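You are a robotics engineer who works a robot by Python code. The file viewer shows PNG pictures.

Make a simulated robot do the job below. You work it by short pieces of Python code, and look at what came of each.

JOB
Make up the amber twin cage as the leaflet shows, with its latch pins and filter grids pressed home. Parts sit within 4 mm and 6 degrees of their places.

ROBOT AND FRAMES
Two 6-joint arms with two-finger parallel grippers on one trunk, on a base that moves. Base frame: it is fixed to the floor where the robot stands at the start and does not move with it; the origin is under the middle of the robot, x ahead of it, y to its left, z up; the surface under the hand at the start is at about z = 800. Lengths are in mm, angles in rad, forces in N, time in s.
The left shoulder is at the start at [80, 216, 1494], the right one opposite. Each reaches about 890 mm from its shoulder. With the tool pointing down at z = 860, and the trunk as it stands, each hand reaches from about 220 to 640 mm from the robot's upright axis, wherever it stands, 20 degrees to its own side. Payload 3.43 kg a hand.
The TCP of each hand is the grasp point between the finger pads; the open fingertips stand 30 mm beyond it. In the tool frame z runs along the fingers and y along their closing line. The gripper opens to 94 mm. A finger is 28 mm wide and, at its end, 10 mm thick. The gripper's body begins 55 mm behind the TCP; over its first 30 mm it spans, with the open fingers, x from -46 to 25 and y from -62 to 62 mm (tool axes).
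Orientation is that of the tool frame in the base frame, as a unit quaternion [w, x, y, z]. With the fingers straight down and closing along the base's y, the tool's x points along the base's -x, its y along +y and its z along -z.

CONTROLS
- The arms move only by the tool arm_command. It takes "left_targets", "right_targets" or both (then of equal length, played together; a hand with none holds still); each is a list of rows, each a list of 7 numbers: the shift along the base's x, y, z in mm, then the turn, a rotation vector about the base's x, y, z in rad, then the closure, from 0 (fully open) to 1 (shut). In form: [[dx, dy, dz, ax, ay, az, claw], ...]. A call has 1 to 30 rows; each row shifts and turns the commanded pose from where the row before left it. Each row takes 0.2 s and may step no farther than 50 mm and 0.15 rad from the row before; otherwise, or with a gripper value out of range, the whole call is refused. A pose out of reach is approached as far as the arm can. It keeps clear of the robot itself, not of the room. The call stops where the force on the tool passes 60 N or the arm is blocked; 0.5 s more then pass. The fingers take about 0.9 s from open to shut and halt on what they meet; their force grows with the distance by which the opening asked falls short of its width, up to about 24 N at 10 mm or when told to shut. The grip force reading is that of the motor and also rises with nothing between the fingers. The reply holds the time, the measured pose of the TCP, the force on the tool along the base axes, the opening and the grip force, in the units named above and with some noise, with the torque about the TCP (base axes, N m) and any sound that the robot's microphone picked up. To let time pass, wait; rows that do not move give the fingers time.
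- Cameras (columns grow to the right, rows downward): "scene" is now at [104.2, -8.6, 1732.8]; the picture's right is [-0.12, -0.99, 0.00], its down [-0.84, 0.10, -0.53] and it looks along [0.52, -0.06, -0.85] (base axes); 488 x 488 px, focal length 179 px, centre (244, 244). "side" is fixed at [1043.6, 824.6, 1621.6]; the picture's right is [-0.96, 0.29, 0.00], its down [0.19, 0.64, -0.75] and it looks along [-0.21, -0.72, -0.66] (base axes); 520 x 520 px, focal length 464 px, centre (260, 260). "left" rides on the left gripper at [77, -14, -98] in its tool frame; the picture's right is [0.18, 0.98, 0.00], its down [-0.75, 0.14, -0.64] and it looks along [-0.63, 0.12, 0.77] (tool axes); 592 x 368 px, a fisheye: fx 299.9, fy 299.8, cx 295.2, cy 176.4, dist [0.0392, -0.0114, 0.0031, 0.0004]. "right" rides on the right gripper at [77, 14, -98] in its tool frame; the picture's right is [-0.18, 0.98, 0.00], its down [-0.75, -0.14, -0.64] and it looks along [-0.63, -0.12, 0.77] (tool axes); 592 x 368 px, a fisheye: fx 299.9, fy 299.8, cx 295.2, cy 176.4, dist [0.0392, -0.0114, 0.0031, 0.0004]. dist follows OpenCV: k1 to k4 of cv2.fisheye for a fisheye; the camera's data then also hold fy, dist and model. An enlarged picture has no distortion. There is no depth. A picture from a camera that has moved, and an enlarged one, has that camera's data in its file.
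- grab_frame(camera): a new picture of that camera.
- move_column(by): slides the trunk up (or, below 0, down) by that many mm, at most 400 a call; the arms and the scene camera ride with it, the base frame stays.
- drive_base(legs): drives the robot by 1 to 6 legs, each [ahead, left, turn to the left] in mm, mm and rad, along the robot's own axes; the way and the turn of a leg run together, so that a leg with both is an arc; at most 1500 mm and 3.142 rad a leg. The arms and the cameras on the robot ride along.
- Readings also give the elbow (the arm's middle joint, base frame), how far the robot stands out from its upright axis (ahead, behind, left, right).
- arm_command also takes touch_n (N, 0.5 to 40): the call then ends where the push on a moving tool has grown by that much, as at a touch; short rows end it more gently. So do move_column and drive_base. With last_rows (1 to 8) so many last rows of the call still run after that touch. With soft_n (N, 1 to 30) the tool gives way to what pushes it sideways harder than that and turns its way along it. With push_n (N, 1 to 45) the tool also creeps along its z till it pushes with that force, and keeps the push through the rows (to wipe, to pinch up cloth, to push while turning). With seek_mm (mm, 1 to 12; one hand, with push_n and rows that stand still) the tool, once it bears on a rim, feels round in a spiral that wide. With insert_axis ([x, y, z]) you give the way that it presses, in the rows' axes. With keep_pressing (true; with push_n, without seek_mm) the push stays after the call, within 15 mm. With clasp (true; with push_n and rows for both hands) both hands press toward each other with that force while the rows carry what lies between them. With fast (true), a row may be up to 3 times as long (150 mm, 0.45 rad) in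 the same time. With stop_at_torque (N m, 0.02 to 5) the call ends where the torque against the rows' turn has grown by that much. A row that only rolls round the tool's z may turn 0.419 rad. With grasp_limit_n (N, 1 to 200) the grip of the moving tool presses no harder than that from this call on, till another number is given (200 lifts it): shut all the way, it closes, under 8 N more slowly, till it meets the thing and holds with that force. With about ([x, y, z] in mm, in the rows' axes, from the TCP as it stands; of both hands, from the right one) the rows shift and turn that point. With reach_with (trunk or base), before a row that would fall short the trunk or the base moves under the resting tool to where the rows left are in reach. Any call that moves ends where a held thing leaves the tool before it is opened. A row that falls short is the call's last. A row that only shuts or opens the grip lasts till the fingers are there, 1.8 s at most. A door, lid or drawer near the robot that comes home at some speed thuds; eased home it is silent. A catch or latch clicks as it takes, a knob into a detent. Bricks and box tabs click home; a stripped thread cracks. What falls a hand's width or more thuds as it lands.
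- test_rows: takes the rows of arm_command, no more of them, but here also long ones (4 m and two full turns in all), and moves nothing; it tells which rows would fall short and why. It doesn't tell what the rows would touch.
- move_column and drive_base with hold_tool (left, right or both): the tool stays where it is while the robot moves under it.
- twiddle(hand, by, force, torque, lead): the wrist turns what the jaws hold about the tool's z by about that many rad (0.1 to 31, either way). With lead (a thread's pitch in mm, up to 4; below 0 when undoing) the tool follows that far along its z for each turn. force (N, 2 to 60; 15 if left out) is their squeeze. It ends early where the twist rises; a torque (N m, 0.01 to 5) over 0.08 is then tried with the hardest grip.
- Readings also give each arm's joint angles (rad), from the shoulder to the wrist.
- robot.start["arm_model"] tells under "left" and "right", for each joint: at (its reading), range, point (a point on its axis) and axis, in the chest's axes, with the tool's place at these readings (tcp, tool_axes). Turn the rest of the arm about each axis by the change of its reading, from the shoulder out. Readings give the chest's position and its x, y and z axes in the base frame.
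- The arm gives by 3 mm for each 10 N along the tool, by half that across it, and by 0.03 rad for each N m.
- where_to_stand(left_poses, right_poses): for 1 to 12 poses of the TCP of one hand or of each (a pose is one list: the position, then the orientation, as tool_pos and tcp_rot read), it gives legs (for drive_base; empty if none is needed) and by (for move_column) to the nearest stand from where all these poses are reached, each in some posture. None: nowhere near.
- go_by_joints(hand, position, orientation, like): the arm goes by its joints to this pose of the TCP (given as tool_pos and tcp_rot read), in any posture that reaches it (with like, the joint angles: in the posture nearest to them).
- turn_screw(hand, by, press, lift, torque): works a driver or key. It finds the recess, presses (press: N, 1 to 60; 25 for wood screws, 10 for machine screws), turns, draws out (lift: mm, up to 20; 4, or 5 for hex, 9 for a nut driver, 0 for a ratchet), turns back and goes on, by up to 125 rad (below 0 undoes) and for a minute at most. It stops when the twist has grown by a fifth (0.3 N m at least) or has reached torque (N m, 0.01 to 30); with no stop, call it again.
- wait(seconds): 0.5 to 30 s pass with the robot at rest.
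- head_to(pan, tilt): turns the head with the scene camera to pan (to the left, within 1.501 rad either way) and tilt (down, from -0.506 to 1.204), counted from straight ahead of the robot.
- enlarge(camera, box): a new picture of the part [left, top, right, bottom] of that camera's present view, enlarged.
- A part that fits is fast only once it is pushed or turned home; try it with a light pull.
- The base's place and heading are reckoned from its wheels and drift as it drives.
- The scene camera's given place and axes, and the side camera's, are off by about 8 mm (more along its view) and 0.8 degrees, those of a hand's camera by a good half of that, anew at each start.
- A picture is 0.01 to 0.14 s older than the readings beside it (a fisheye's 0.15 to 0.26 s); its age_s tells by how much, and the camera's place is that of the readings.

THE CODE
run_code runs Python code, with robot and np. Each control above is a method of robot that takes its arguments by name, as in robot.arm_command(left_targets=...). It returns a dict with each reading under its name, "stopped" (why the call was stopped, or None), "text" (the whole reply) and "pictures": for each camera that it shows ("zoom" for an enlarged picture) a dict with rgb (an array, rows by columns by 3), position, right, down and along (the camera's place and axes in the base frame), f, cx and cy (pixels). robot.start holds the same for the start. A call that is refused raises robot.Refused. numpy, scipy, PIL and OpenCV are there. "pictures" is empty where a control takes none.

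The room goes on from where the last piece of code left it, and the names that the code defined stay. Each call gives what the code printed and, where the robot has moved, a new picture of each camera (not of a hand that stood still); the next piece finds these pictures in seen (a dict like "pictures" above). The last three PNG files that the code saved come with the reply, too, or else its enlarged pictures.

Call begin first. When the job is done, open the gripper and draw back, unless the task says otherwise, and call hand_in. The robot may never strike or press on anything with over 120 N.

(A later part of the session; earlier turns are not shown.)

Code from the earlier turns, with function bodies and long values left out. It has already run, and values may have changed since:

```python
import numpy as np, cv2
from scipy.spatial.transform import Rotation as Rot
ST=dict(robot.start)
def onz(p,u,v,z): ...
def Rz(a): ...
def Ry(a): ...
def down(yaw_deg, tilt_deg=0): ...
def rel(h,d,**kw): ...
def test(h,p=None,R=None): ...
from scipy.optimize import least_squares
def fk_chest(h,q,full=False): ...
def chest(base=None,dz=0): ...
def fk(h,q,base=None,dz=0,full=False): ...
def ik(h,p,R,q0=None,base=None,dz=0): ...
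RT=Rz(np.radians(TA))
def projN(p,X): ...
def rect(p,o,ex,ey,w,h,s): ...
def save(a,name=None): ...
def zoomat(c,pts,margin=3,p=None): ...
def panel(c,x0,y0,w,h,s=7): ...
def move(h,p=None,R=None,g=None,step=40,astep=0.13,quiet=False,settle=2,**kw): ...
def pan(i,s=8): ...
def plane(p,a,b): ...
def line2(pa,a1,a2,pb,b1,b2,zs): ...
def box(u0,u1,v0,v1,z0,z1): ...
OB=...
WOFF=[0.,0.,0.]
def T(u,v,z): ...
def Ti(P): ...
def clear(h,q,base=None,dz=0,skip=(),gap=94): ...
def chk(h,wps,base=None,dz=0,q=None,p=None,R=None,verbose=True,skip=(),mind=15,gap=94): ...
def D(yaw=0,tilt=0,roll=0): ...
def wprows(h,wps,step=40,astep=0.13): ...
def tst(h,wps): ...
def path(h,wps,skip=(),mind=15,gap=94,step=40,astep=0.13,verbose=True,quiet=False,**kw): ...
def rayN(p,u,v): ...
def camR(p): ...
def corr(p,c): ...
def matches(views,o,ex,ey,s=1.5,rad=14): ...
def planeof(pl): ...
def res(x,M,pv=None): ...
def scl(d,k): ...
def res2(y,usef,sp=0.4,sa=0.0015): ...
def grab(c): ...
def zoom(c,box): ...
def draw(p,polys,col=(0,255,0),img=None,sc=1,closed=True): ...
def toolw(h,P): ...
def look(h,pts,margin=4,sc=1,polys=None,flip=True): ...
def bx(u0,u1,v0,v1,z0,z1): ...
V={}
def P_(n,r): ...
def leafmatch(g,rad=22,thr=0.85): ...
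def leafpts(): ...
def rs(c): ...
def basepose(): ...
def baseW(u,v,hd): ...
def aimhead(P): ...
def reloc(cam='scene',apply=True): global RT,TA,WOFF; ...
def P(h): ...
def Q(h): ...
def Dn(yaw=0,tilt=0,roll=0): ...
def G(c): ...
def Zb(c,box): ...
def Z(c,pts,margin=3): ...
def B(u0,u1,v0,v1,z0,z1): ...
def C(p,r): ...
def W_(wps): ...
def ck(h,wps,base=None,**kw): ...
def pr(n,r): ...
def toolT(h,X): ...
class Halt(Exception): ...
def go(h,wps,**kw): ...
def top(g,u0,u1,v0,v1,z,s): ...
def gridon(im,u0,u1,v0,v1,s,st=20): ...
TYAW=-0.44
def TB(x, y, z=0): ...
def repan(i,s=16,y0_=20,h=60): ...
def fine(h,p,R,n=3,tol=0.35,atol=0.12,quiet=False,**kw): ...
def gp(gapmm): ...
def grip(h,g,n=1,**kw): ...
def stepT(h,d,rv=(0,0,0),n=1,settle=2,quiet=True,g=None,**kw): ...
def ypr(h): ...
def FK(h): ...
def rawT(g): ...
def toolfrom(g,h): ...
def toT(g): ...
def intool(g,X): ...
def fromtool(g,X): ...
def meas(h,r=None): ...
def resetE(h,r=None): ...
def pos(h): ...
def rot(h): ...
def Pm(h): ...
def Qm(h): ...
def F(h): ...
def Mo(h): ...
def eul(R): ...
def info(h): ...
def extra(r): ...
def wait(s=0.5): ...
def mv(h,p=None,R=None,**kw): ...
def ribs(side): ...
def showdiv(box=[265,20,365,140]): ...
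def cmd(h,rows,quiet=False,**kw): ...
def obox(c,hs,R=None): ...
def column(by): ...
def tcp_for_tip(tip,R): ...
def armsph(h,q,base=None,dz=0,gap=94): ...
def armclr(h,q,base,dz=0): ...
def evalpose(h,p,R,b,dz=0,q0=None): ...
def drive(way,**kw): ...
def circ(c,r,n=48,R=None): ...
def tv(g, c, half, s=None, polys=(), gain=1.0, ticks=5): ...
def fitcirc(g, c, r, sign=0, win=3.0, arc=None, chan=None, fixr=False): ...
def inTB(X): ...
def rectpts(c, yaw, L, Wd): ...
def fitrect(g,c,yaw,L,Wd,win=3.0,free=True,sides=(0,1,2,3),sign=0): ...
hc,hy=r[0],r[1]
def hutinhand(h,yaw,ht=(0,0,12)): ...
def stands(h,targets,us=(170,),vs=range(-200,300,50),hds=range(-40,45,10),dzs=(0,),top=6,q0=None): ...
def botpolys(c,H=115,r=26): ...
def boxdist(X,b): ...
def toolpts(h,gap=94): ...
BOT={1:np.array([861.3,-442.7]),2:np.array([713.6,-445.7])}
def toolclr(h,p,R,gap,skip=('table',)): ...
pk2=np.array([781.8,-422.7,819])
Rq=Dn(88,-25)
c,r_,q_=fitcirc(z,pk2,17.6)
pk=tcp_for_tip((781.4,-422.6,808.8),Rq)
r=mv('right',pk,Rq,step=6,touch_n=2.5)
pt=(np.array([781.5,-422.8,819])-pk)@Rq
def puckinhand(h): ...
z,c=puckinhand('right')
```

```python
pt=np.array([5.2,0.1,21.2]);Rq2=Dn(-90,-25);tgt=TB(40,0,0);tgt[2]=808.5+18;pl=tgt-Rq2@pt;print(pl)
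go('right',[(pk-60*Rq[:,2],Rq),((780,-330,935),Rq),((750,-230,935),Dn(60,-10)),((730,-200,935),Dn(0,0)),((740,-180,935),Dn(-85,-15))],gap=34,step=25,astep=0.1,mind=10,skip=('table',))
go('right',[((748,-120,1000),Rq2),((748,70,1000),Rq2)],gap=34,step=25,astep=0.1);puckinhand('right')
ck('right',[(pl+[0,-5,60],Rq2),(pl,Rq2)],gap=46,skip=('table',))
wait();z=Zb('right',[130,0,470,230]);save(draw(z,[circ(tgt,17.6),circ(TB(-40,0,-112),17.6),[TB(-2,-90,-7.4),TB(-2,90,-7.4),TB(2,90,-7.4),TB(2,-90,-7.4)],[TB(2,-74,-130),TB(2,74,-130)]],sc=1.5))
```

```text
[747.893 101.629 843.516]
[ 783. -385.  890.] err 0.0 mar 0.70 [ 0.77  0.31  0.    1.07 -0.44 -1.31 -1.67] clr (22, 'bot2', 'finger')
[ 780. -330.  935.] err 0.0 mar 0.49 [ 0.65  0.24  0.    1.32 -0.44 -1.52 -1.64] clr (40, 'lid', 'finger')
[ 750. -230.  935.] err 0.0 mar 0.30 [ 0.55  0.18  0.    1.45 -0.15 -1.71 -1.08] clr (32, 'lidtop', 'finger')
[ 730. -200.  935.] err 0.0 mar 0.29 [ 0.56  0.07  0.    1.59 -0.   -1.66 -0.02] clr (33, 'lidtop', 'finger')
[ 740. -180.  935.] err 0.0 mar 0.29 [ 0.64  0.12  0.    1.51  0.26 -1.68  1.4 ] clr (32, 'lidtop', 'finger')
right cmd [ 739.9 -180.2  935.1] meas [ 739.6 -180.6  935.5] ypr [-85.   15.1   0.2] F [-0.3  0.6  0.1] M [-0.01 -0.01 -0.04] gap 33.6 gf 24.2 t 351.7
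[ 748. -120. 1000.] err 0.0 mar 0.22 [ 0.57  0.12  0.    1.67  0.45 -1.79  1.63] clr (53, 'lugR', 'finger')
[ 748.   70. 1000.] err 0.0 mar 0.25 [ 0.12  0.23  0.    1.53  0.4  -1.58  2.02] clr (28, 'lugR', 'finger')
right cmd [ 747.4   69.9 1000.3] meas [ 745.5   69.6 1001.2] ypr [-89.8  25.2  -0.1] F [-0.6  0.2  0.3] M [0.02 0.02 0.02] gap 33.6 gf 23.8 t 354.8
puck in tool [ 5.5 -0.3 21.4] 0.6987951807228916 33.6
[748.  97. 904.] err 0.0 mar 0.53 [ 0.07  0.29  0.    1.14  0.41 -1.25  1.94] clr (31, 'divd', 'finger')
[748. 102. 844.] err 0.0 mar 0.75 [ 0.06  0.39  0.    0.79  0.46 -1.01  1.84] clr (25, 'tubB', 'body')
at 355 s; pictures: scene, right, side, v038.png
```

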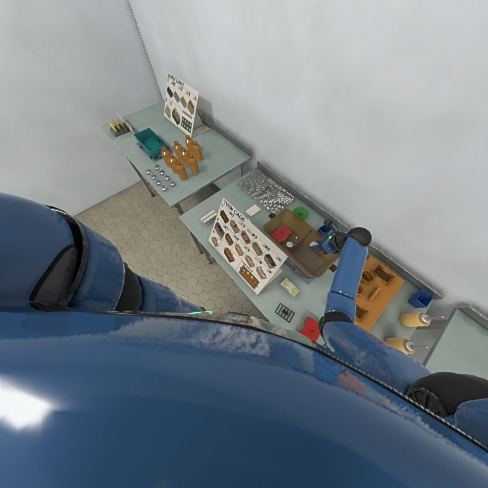

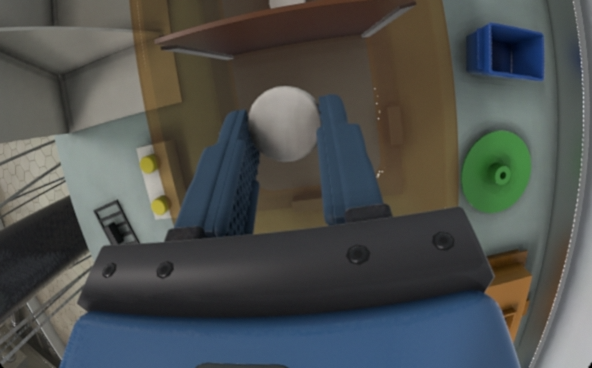

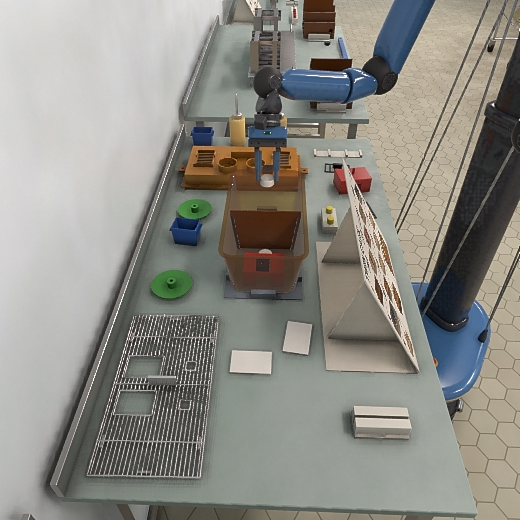

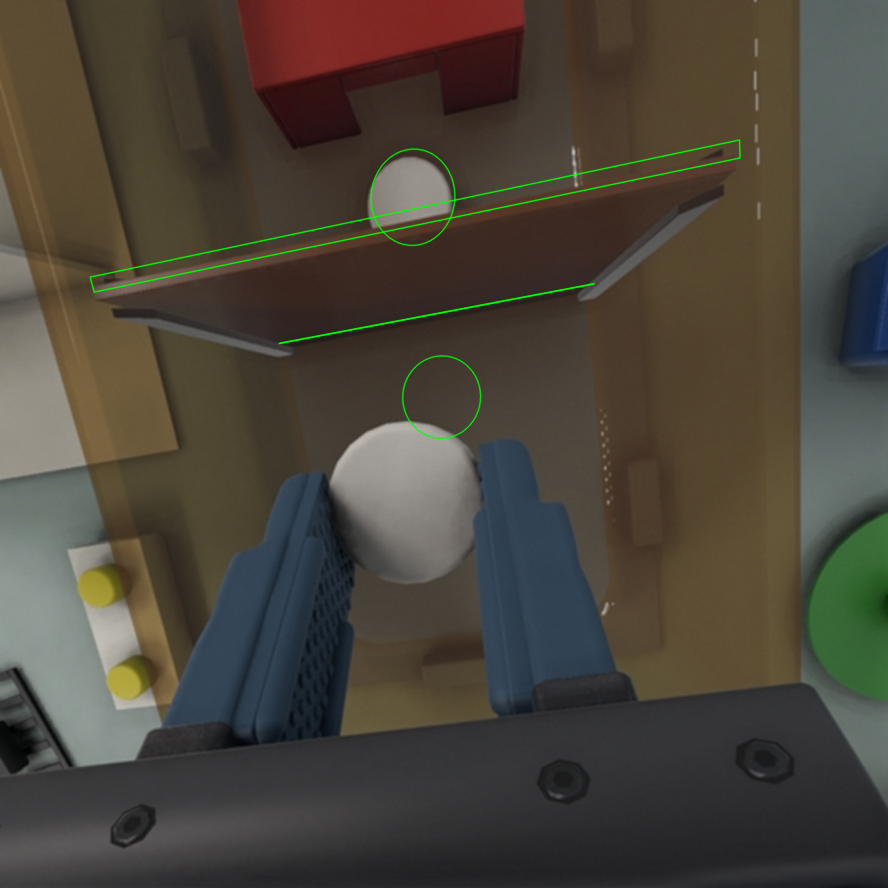

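```python
def lugmeas(h,side,win=4,guess=(0,0)):
    c0=TB(side*203.2,0,0)+[guess[0],guess[1],0];z=Z(h,C(c0,26));c,r_,q_=fitcirc(z,c0,3.45,win=win,fixr=True);c,r_,q_=fitcirc(z,c,3.45,win=1)
    d=c-TB(side*203.2,0,0);print('lug',side,'offset',d[:2].round(2),'r %.2f q %.2f'%(r_,q_));return d,z,c
def shiftframe(d):
    global WOFF
    WOFF=list(np.array(WOFF)+RT@np.array([d[0],d[1],0.]))
for uv in[(735,163),(97,296)]: pr('div end',inTB(onz(z,uv[0]/1.5,uv[1]/1.5,931.3)))
ds=[];ims=[]
for v in(-60,-85):
    mv('right',(748,v,1005),Rq2,step=25,quiet=True);wait();d,z,c=lugmeas('right',1,guess=(0,-2.5));ds.append(d);ims.append(tv(z,TB(203.2,0,0),20,polys=[circ(c,3.45)],gain=1.6))
save(np.hstack(ims))
```

```text
div end [ 2.9 88.8 -7.4]
div end [  3.1 -89.5  -7.4]
lug 1 offset [-2.24 -2.63] r 3.27 q 0.99
lug 1 offset [-0.66 -0.39] r 3.31 q 1.00
at 359 s; pictures: scene, right, side, v039.png
```

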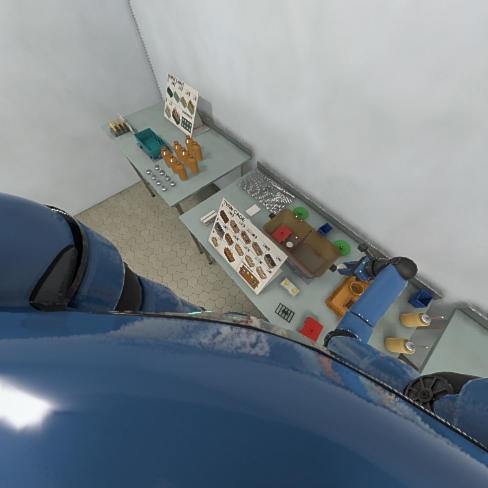

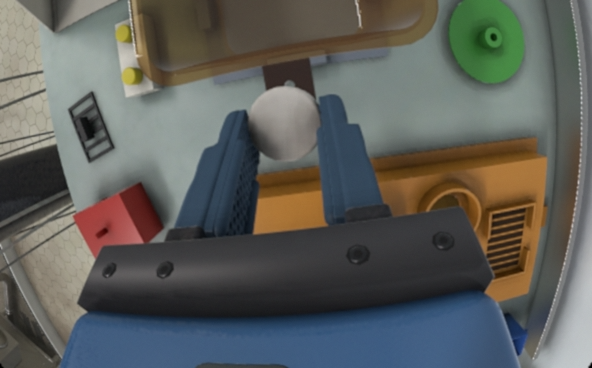

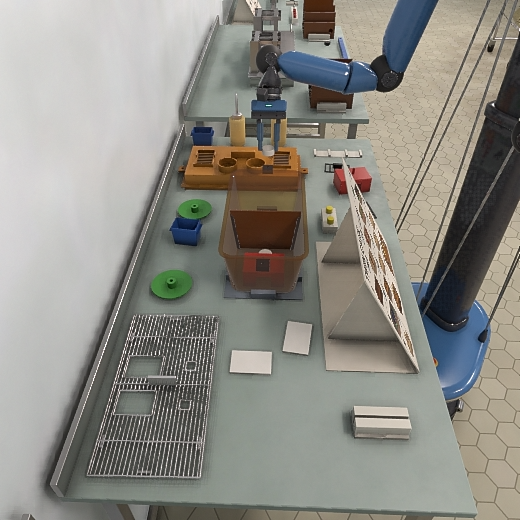

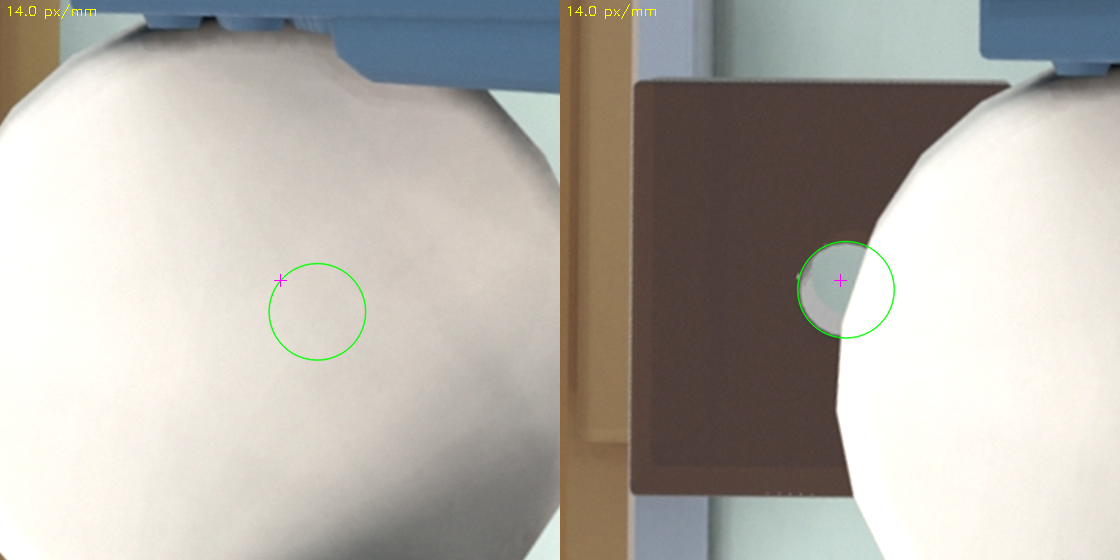

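```python
def divmeas(h):
    z=Z(h,[TB(-12,-92,-7),TB(12,92,-7),TB(-12,92,-7),TB(12,-92,-7)]);return z
ims=[]
for p in[(748,30,1005),(748,70,1000),(748,95,985),(748,125,1000)]:
    mv('right',p,Rq2,step=25,quiet=True);wait();z=divmeas('right');print(P('right').round(1),z['tool'][0].round(1),np.array(Ti(ST['right_tool_pos'])).round(1))
    im=rect(z,TB(-12,-96,-7.4),Rz(np.radians(TYAW))@[1,0,0],Rz(np.radians(TYAW))@[0,-1,0],192,24,6);im=cv2.convertScaleAbs(im,alpha=1.7)
    cv2.rectangle(im,(36,60),(1116,84),(0,255,0),1);ims.append(im)
save(np.vstack(ims))
```

```text
[ 747.6   30.1 1004.6] [ 747.1   30.6 1003.4] [ 745.4   30.8 1003.4]
[ 747.7   69.7 1000.1] [747.2  69.6 999.5] [ 746.6   69.  1001.3]
[748.4  95.3 985.1] [749.3  96.1 984.9] [750.4  96.5 986. ]
[ 748.7  125.  1000.3] [ 750.3  126.  1001.4] [ 751.4  123.9 1000.2]
at 366 s; pictures: scene, right, side, v040.png
```

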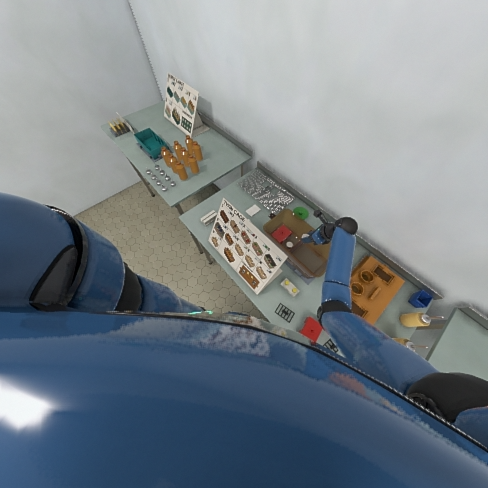

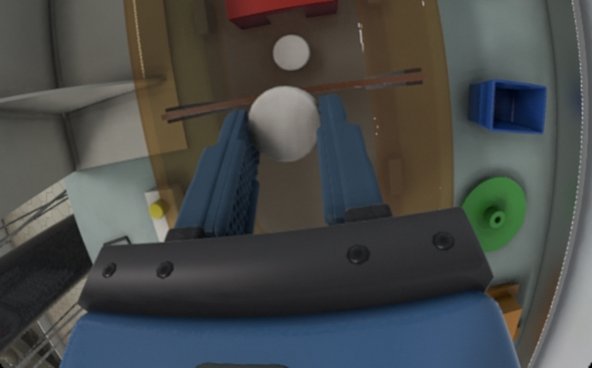

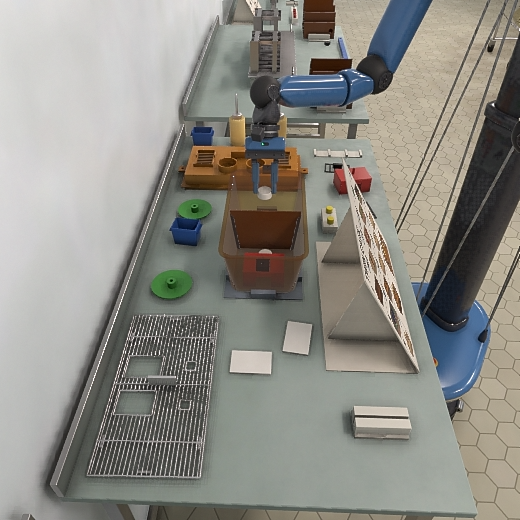

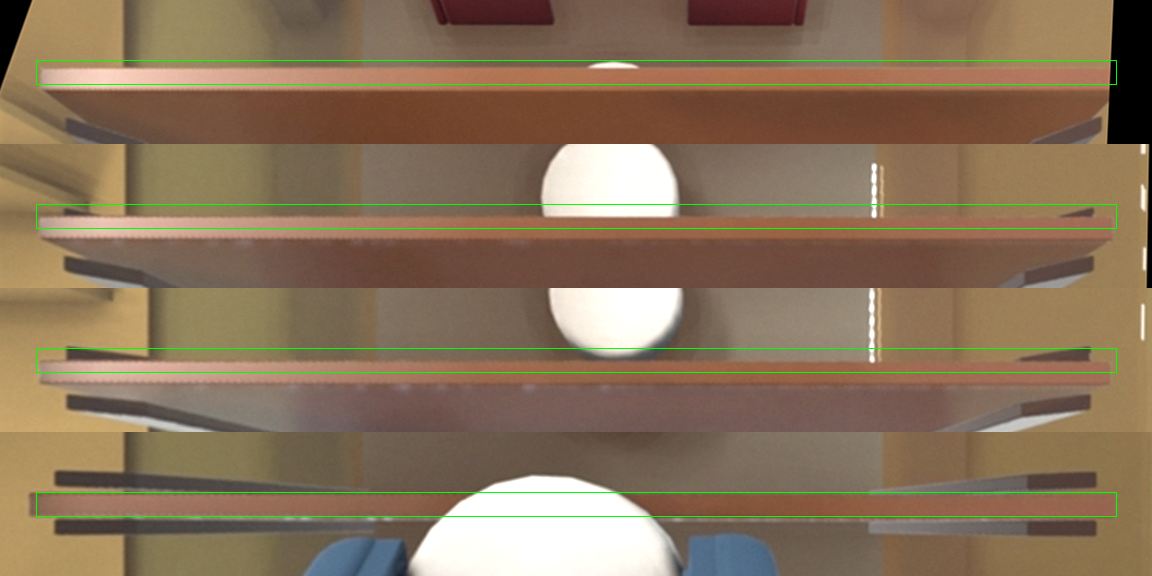

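```python
shiftframe((-0.4,-0.9))
pt=np.array([5.4,0,21.3]);pl=tgt-Rq2@pt
mv('right',pl+[0,-5,130],Rq2,step=20,quiet=True);mv('right',pl+[0,-3,60],Rq2,step=20,quiet=True)
r=mv('right',pl+[0,0,10],Rq2,step=6,touch_n=3)
if r['stopped']: raise Halt()
r=mv('right',pl-[0,0,4],Rq2,step=2,touch_n=2.5)
if P('right')[2]>847: raise Halt()
grip('right',gp(48))
mv('right',pl+[0,-3,60],Rq2,step=15,quiet=True)
for p in[(748,95,960),(748,125,995)]:
    mv('right',p,Rq2,step=20,quiet=True);wait();z=Z('right',B(700,800,90,220,827,830))
    c,r_,q_=fitcirc(z,tgt,17.6);print('R',inTB(c),r_,q_)
c2,r_,q_=fitcirc(z,TB(-40,0,-112),17.6);print('L',inTB(c2),r_,q_);save(draw(z,[circ(c,17.6),circ(c2,17.6),[TB(-2,-90,-8.4),TB(-2,90,-8.4),TB(2,90,-8.4),TB(2,-90,-8.4)]]))
```

```text
right cmd [748.  101.3 853.5] meas [747.9 101.  853.5] ypr [-90.2  24.7   0.2] F [-0.5 -1.5  0.5] M [ 0.02 -0.02 -0.02] gap 33.6 gf 24.1 t 371.0
STOPPED: touch row 8/9
right cmd [748.  101.4 842.3] meas [748.7 101.6 842.3] ypr [-89.9  25.   -0.1] F [0.4 0.3 1.5] M [0.03 0.03 0.  ] gap 33.6 gf 24.0 t 373.1
right cmd [748.  101.4 842.3] meas [748.7 101.6 841.9] ypr [-89.9  25.   -0.1] F [-0.3 -0.3  0.2] M [ 0.01 -0.03 -0.01] gap 47.3 gf 0.0 t 373.9
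R [  40.416    1.416 -112.2  ] 17.671955780960744 0.7555555555555555
R [  38.445    0.494 -112.2  ] 17.681430204348782 0.6888888888888889
L [ -41.448   -1.077 -112.   ] 17.4927505742109 0.8666666666666667
at 379 s; pictures: scene, right, side, v041.png
```

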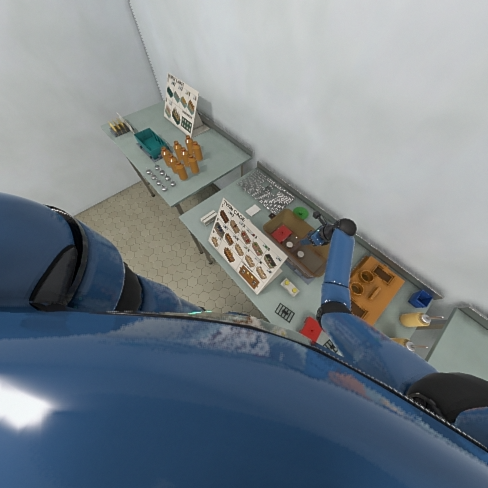

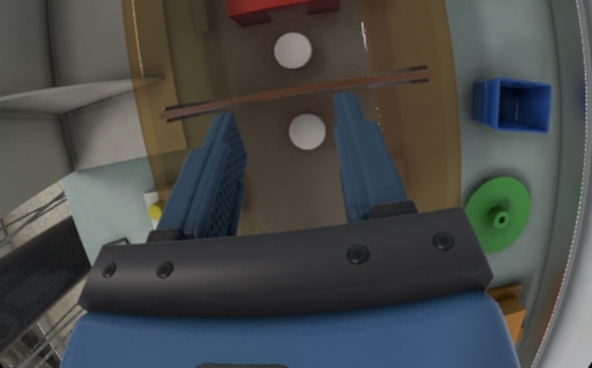

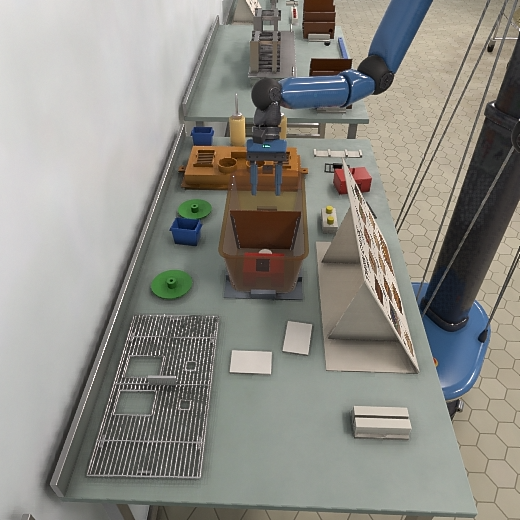

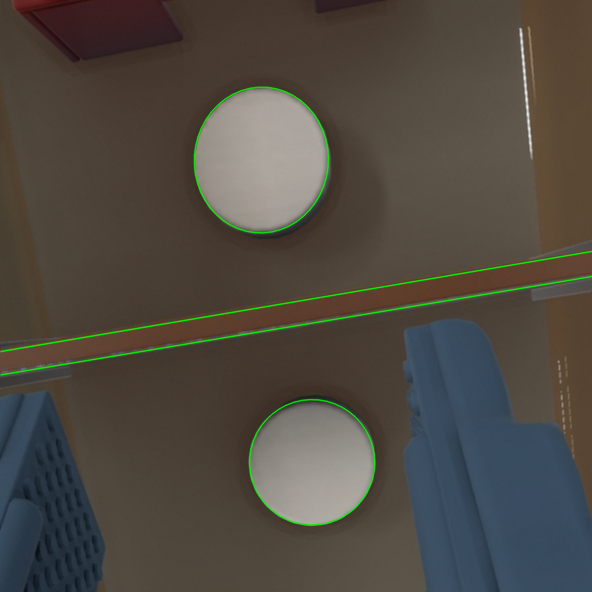

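```python
grip('right',0.0)
go('right',[((740,20,1020),Dn(-40,0)),((600,-120,1000),Dn(11,0)),((483,-163,940),Dn(11,0))]);wait()
hc=np.array([483,-163,849.5]);z=Z('right',C(hc,70));r=fitrect(z,hc,11.2,100,69.8,win=4);print(r);hc,hy=r[0],r[1]
save(draw(z,[rectpts(*r[:4]),circ(r[0],4.3),circ(r[0]+[0,0,22],2.5)],sc=1.0))
```

```text
right cmd [748.1 125.1 994.9] meas [748.7 125.4 994.8] ypr [-89.9  25.1  -0.1] F [-0.7  0.1  0. ] M [ 0.01 -0.04 -0.02] gap 94.0 gf 0.0 t 380.1
[ 740.   20. 1020.] err 0.0 mar 0.14 [ 0.04  0.26  0.    1.61  0.   -1.87  1.19] clr (43, 'tubF', 'finger')
[ 600. -120. 1000.] err 0.0 mar 0.10 [ 0.26 -0.25  0.    2.12  0.   -1.87  0.09] clr (37, 'rimR', 'finger')
[ 483. -163.  940.] err 0.0 mar 0.21 [ 0.33 -0.62  0.    2.16  0.   -1.54  0.02] clr (45, 'hutR', 'finger')
TEST: right hand would fall short: row 18, 19 (row 18: the arm would meet the robot's body; short by 5.0 mm and 0.0 rad; no clear posture reaches the last pose from here; it does with the base -100.0 mm ahead and 0.0 to the left; it does with the tool turned by [-0.262, 0.035, 0.0] rad about the base axes; with reach_with the robot looks for a place from which the rows are in reach)
NOT RUN
Traceback (most recent call last):
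  File "code82", line 3, in <module>
    go('right',[((740,20,1020),Dn(-40,0)),((600,-120,1000),Dn(11,0)),((483,-163,940),Dn(11,0))]);wait()
    ~~^^^^^^^^^^^^^^^^^^^^^^^^^^^^^^^^^^^^^^^^^^^^^^^^^^^^^^^^^^^^^^^^^^^^^^^^^^^^^^^^^^^^^^^^^^
  File "code35", line 4, in go
    if not path(h,W_(wps),**kw): raise Halt('go')
                                 ^^^^^^^^^^^^^^^^
Halt: go
at 380 s; pictures: scene, right, side
```

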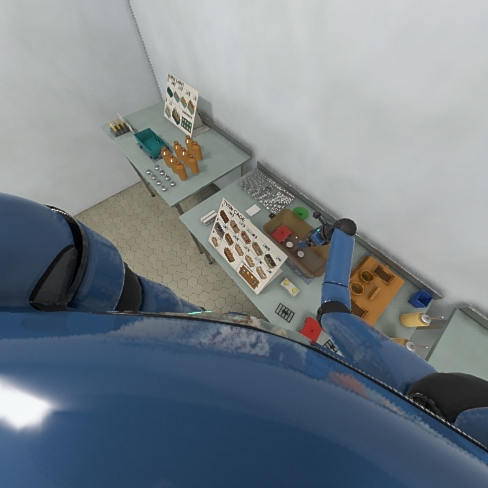

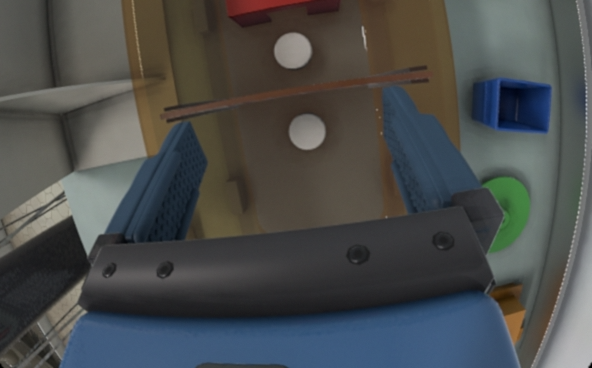

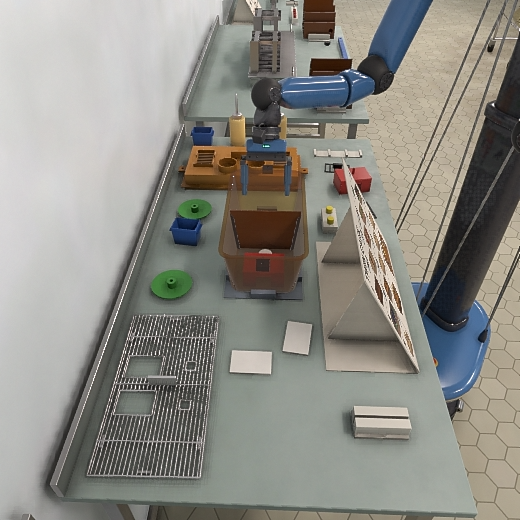

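```python
go('right',[((740,20,1020),Dn(-40,0)),((620,-80,1020),Dn(30,0))])
b=basepose();drive([(b[0],b[1],5)]);z=reloc()
go('right',[((483,-163,940),Dn(11,0))]);wait()
hc=np.array([483,-163,849.5]);z=Z('right',C(hc,70));r=fitrect(z,hc,11.2,100,69.8,win=4);print(r);hc,hy=r[0],r[1]
save(draw(z,[rectpts(*r[:4]),circ(r[0],4.3),circ(r[0]+[0,0,22],2.5)],sc=1.0))
```

```text
[ 740.   20. 1020.] err 0.0 mar 0.14 [ 0.04  0.26  0.    1.61  0.   -1.87  1.19] clr (43, 'tubF', 'finger')
[ 620.  -80. 1020.] err 0.0 mar 0.06 [ 0.15 -0.15  0.    2.09  0.   -1.95 -0.13] clr (51, 'tubF', 'finger')
right cmd [ 620.2  -80.2 1020.3] meas [ 620.6  -80.8 1021.2] ypr [30.1  0.1  0.1] F [ 0.4  0.5 -0.2] M [0.01 0.   0.02] gap 94.0 gf 0.0 t 384.4
legs [[0.0, 0.0, -0.46]] clear (65, 'rimF', 'finger', 'right')
stopped: None base [170.9 -48.1   5.1]
reloc n 120 shift [ 4.  -2.5] deg -0.58 res 0.05
base [170.5 -49.    5.7]
[ 483. -163.  940.] err 0.0 mar 0.11 [-0.31 -0.35  0.    2.01  0.   -1.66  0.22] clr (45, 'hutR', 'finger')
right cmd [ 482.7 -163.   939.9] meas [ 482.5 -163.   939.7] ypr [11.1  0.4 -0.2] F [-0.8  0.3  0.3] M [ 0.02 -0.03  0.  ] gap 94.0 gf 0.0 t 389.2
(array([ 481.003, -162.422,  849.5  ]), np.float64(11.242916991571608), np.float64(100.14633926793461), np.float64(69.6924967733437), 0.8934426229508197)
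at 390 s; pictures: scene, right, left, side, v042.png
```

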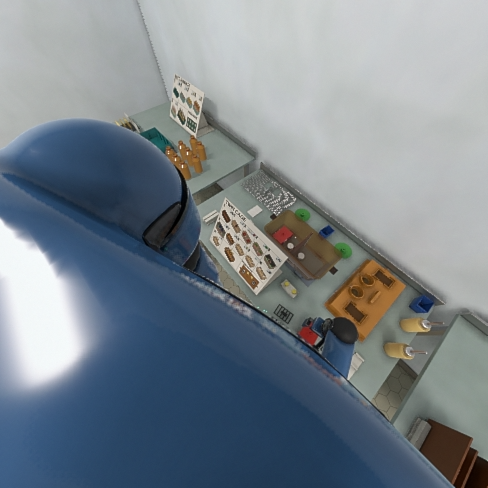

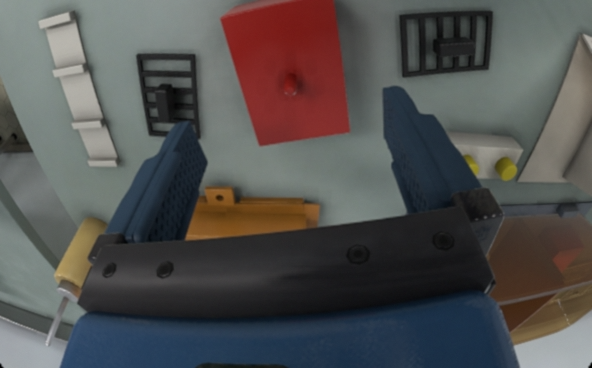

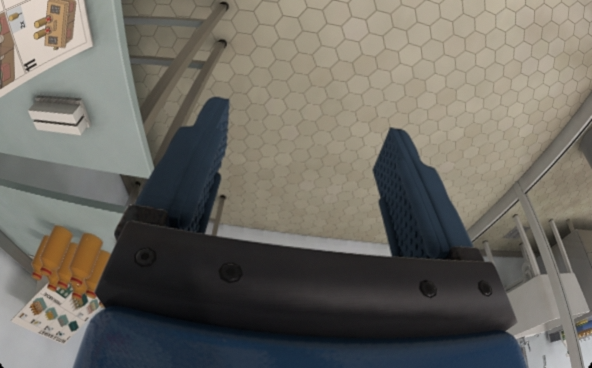

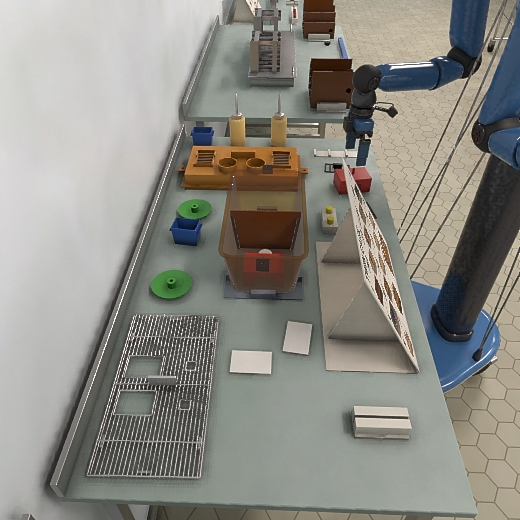

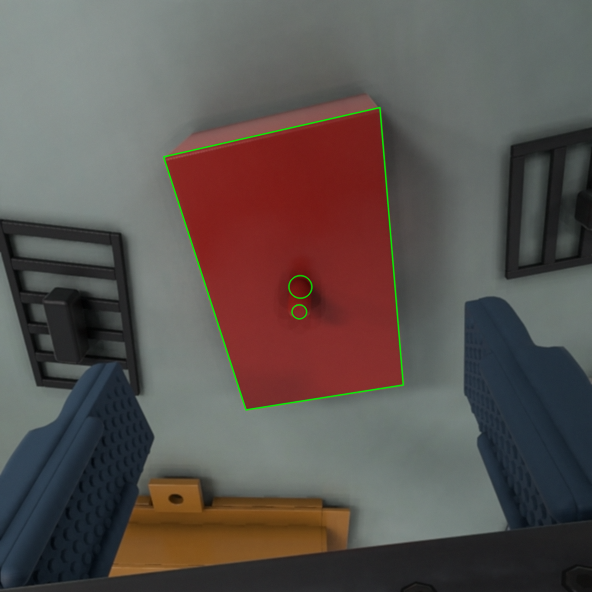

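```python
Rh=Dn(hy,0)
if not tst('right',W_([((hc[0],hc[1],861.5),Rh)])): raise Halt()
mv('right',(hc[0]+0.5,hc[1],900),Rh,step=15,quiet=True)
r=mv('right',(hc[0]+0.5,hc[1],861.5),Rh,step=8,touch_n=4)
if r['stopped']: raise Halt()
grip('right',gp(74));grip('right',1.0,2)
mv('right',(hc[0],hc[1],875),Rh,step=5);wait(0.5);hutinhand('right',hy)
del OB['hutR']
go('right',[((hc[0],hc[1],930),Rh),((540,-200,1025),Dn(-25,0))],gap=70,step=25)
o=stands('right',[((958,-13,838),Dn(0,0))],vs=range(-100,100,40),hds=(35,42,50),dzs=(-120,-160,-200),top=10)
```

```text
right cmd [ 481.6 -162.6  861.8] meas [ 482.  -163.2  862.6] ypr [11.1 -0.   0.2] F [0.3 0.7 0.1] M [-0.02  0.02  0.01] gap 94.0 gf 0.1 t 392.8
right cmd [ 481.6 -162.6  861.8] meas [ 480.9 -162.9  863.1] ypr [11.2 -0.3 -0.2] F [ 0.2 -0.2  0.3] M [ 0.02 -0.03 -0.02] gap 74.2 gf 0.0 t 393.6
right cmd [ 481.6 -162.6  861.8] meas [ 480.5 -162.2  862.9] ypr [11.3 -0.3 -0.2] F [ 0.8 -1.   0.4] M [ 0.   -0.1  -0.01] gap 69.3 gf 23.7 t 394.8
right cmd [ 481.4 -162.5  875. ] meas [ 482.4 -162.7  875. ] ypr [11.2 -0.3 -0.1] F [-0.2  0.9 -0.1] M [-0.01 -0.    0.01] gap 69.4 gf 24.7 t 395.9
in tool [ 1.1 -0.5 12. ] rel yaw -0.1 [103.   67.1   0.6] gap 69.3
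[ 481. -162.  930.] err 0.0 mar 0.38 [-0.31 -0.35  0.    1.98  0.   -1.63  0.22] clr (71, 'table', 'finger')
[ 540. -200. 1025.] err 0.0 mar 0.05 [-0.1  -0.19  0.    2.15  0.   -1.96  0.64] clr (118, 'table', 'finger')
right cmd [ 539.8 -200.4 1025.2] meas [ 539.1 -201.8 1025.8] ypr [-24.9  -0.1   0. ] F [-0.4 -0.4  0. ] M [-0.02 -0.01 -0.02] gap 69.3 gf 24.3 t 398.7
(83, 170, -20, 50, -120, ['0.55/83'])
(80, 170, 20, 50, -120, ['0.61/80'])
(79, 170, 60, 50, -120, ['0.62/79'])
(78, 170, 60, 35, -160, ['0.52/78'])
(74, 170, -100, 50, -160, ['0.56/74'])
(74, 170, -20, 42, -160, ['0.57/74'])
(72, 170, -60, 42, -160, ['0.48/80'])
(70, 170, 20, 42, -160, ['0.53/70'])
(69, 170, -100, 42, -200, ['0.51/69'])
(69, 170, -60, 50, -160, ['0.51/69'])
at 399 s; pictures: scene, right, side, 740_zoom.png
```

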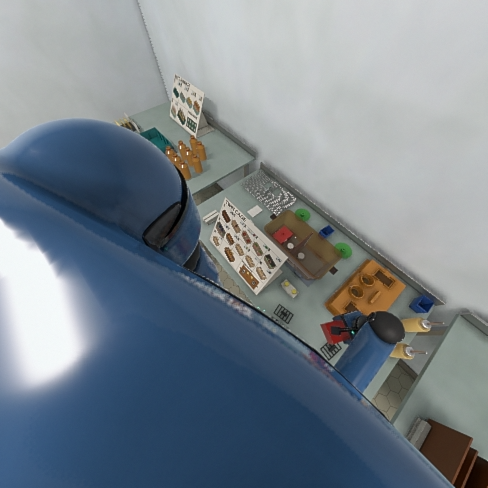

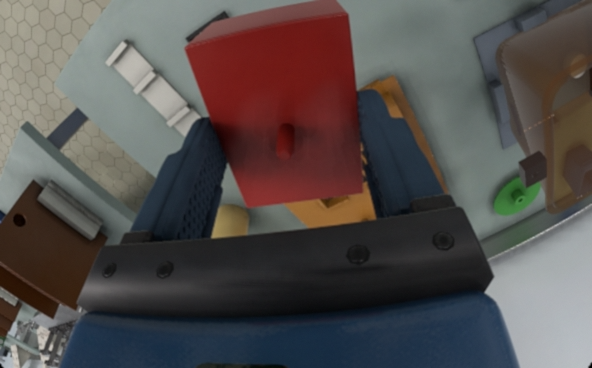

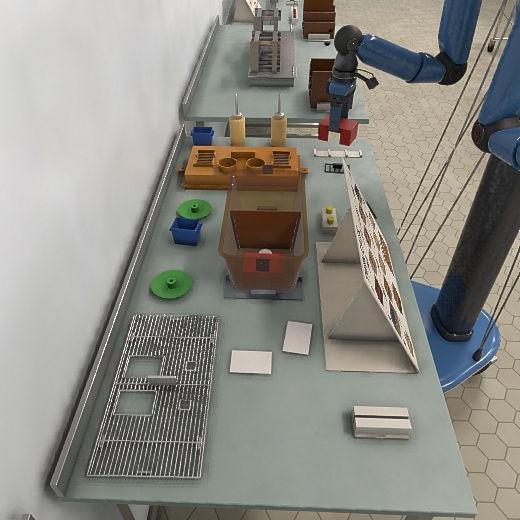

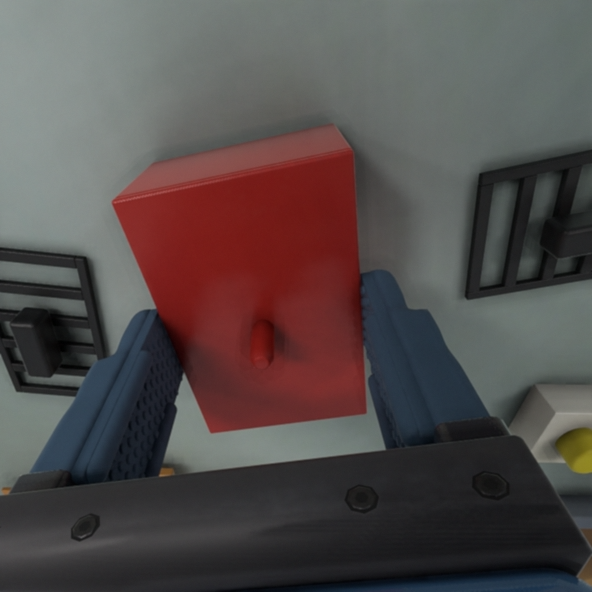

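```python
def pnp(obs,p0,R0_):
    # obs: list of (picture, model point, (u,v)); returns pose of the model in table frame
    def f(x):
        R=Rot.from_rotvec(x[3:]).as_matrix()@R0_;o=[]
        for g,m,uv in obs:
            u,v=projN(g,(R@np.array(m,float)+x[:3])[None]);o+=[u[0]-uv[0],v[0]-uv[1]]
        return np.array(o)
    s=least_squares(f,np.r_[p0,0,0,0],x_scale=[1,1,1,.01,.01,.01]);return s.x[:3],Rot.from_rotvec(s.x[3:]).as_matrix()@R0_,np.abs(s.fun).max()
wait();z=Zb('right',[130,0,480,250]);V['hr']=z
c=fromtool(z,(0.5,0,12));yw=eul(z['tool'][1])[0]
save(draw(z,[rectpts(c,yw,100,69.8),rectpts(c-[0,0,48],yw,100,69.8)],sc=1.5))
```

```text
at 399 s; pictures: scene, side, v043.png
```

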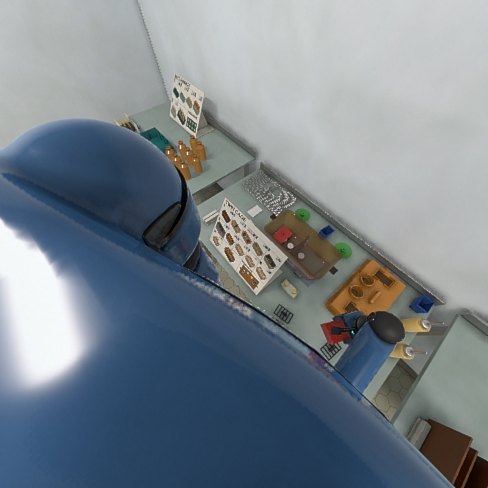

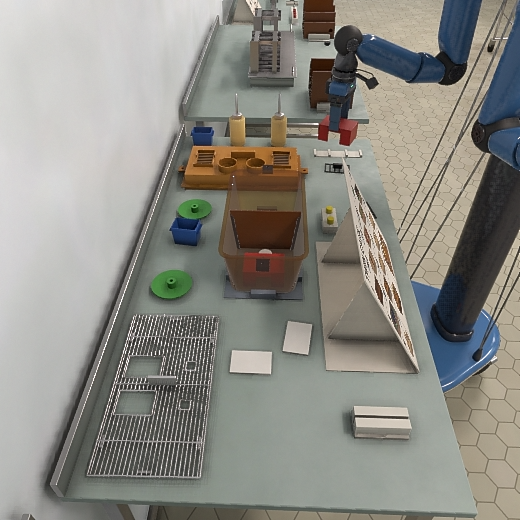

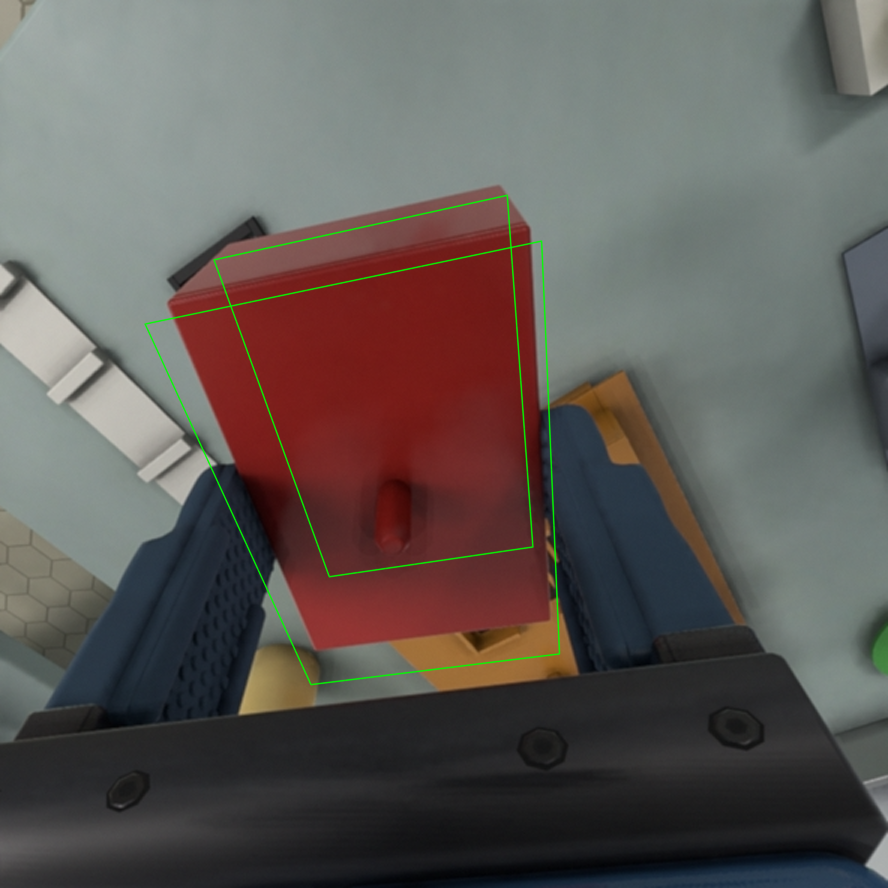

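```python
cl=[((-50,-35,0),(168,303)),((-50,35,0),(529,225)),((50,35,0),(549,619)),((50,-35,0),(314,648)),((-50,35,-48),(501,186)),((-50,-35,-48),(232,244))]
p_,R_,e=pnp([(z,m,np.array(uv)/1.5) for m,uv in cl],c,Rz(np.radians(yw)));print(intool(z,p_),e,np.degrees(Rot.from_matrix(Rz(np.radians(yw)).T@R_).as_rotvec()))
zs=Zb('side',[305,80,385,160])
```

```text
[ 0.492 -0.44  26.065] 1.7927955064630794 [ 0.918  0.147 -0.082]
at 399 s; pictures: 748_zoom.png
```

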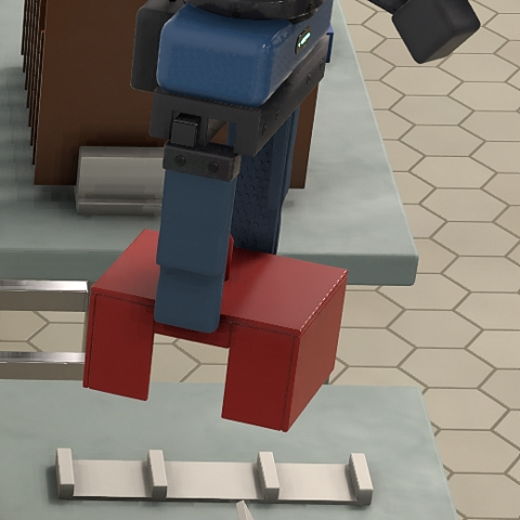

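```python
mv('right',(520,-180,905),Dn(-10,0),step=12,astep=0.04)
mv('right',(481.5,-162.5,885),Rh,step=10,astep=0.05)
r=mv('right',(481.5,-162.5,871),Rh,step=2,touch_n=2.5)
grip('right',gp(84))
mv('right',(481.5,-162.5,900),Rh,step=10);wait()
z=Zb('right',[130,0,480,250]);r=fitrect(z,hc,11.2,100,69.8,win=4);print(r,intool(z,r[0]));hc,hy=r[0],r[1]
```

```text
right cmd [ 519.9 -179.4  905.1] meas [ 519.4 -177.7  905.5] ypr [-9.9  0.  -0.1] F [-1.  -0.4 -0.5] M [-0.03  0.01  0.  ] gap 69.3 gf 24.1 t 401.9
right cmd [ 481.5 -162.7  884.6] meas [ 481.6 -163.1  883.6] ypr [11.3  0.3  0.1] F [ 0.1 -0.2 -1.2] M [-0.01 -0.    0.  ] gap 69.3 gf 23.4 t 404.0
STOPPED: touch row 7/9
right cmd [ 481.5 -162.5  875.1] meas [ 483.2 -163.6  875.1] ypr [11.3 -0.1 -0. ] F [ 0.8  0.2 -0.3] M [-0.01 -0.03  0.05] gap 69.3 gf 24.1 t 405.9
right cmd [ 481.5 -162.5  875.1] meas [ 481.9 -162.6  874.7] ypr [11.3 -0.1 -0. ] F [ 0.1 -0.1  0.3] M [ 0.    0.   -0.02] gap 84.7 gf 0.1 t 406.7
right cmd [ 481.7 -162.6  899.7] meas [ 482.3 -162.8  898.9] ypr [11.3 -0.1 -0.1] F [ 0.1 -0.5  0.2] M [ 0.02 -0.03 -0.01] gap 84.7 gf 0.1 t 407.8
(array([ 481.925, -163.334,  849.5  ]), np.float64(11.27340874202911), np.float64(100.17273913848241), np.float64(69.30232823188453), 0.9262295081967213) [ 0.471 -0.372 49.039]
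at 408 s; pictures: scene, right, side, 760_zoom.png
```

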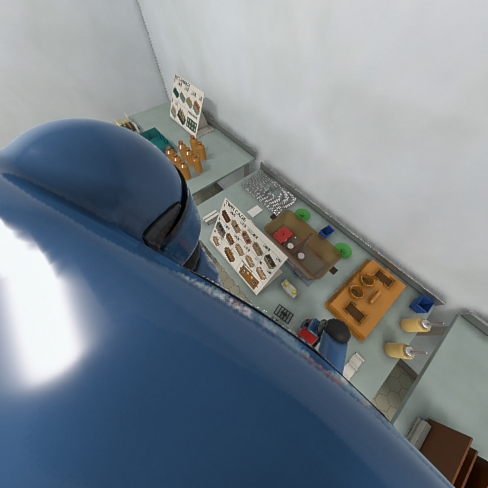

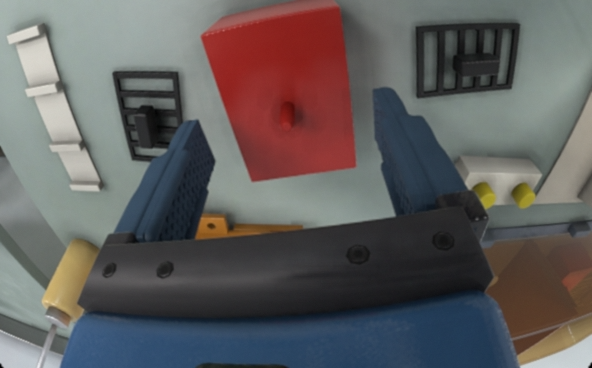

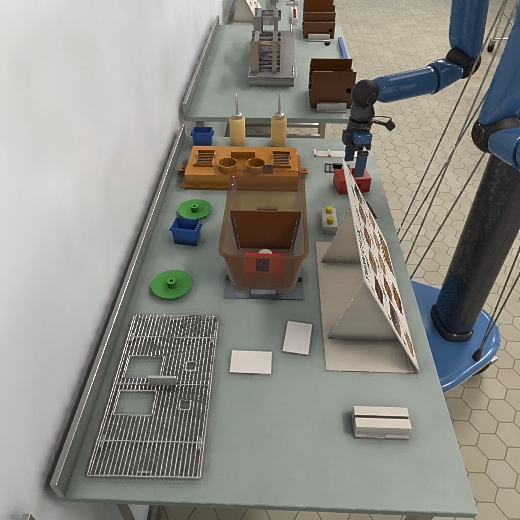

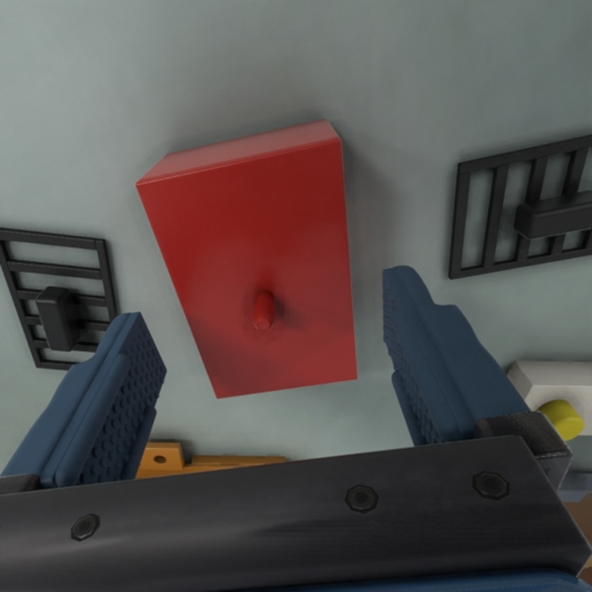

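```python
def hutz(h,zg=None):
    z=Zb(h,[130,0,480,250]);yw=eul(z['tool'][1])[0];best=None
    for zt in np.arange(8,30,2.):
        r=fitrect(z,fromtool(z,(0.5,0,zt)),yw,100,69.7,win=2.5,free=False)
        if best is None or r[4]>best[0]: best=(r[4],zt,intool(z,r[0]).round(1),round(r[1]-yw,1))
    print('  hut in hand: q %.2f'%best[0],best[1:],'gap',ST[h+'_finger_gap'],'gf',ST[h+'_grasp_force'],'F',F(h).round(1),'tcp z',Pm(h)[2].round(1));return z
r=mv('right',(hc[0],hc[1],860.5),Rh,step=8,touch_n=4)
if r['stopped']: raise Halt()
grip('right',gp(73),quiet=True);grip('right',1.0,2,quiet=True);wait(1.0);hutz('right')
for dz in(3,6,10):
    mv('right',(hc[0],hc[1],860.5+dz),Rh,step=2,quiet=True);hutz('right')
wait(3);z=hutz('right');save(z['rgb'])
```

```text
right cmd [ 482.  -163.4  860.7] meas [ 482.1 -163.4  861.2] ypr [11.3 -0.  -0.1] F [-0.1  0.1  0.8] M [-0.    0.01  0.01] gap 84.7 gf 0.1 t 410.6
  hut in hand: q 0.80 (np.float64(12.0), array([-0.8, -0.4, 12. ]), np.float64(0.1)) gap 69.4 gf 23.9 F [ 1.5 -0.7  0. ] tcp z 861.7
  hut in hand: q 0.80 (np.float64(12.0), array([-0.8, -0.4, 12. ]), np.float64(0.0)) gap 69.4 gf 24.2 F [-0.1  0.1 -0.2] tcp z 864.0
  hut in hand: q 0.82 (np.float64(12.0), array([-0.9, -0.4, 12. ]), np.float64(-0.0)) gap 69.4 gf 23.6 F [ 0.3  0.3 -0.1] tcp z 865.8
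  hut in hand: q 0.80 (np.float64(12.0), array([-0.8, -0.4, 12. ]), np.float64(0.2)) gap 69.4 gf 24.5 F [-0.3  0.1 -0.5] tcp z 871.1
  hut in hand: q 0.78 (np.float64(12.0), array([-0.7, -0.4, 12. ]), np.float64(0.1)) gap 69.4 gf 24.0 F [-0.   0.1 -0.3] tcp z 871.1
at 419 s; pictures: scene, right, side, v044.png
```

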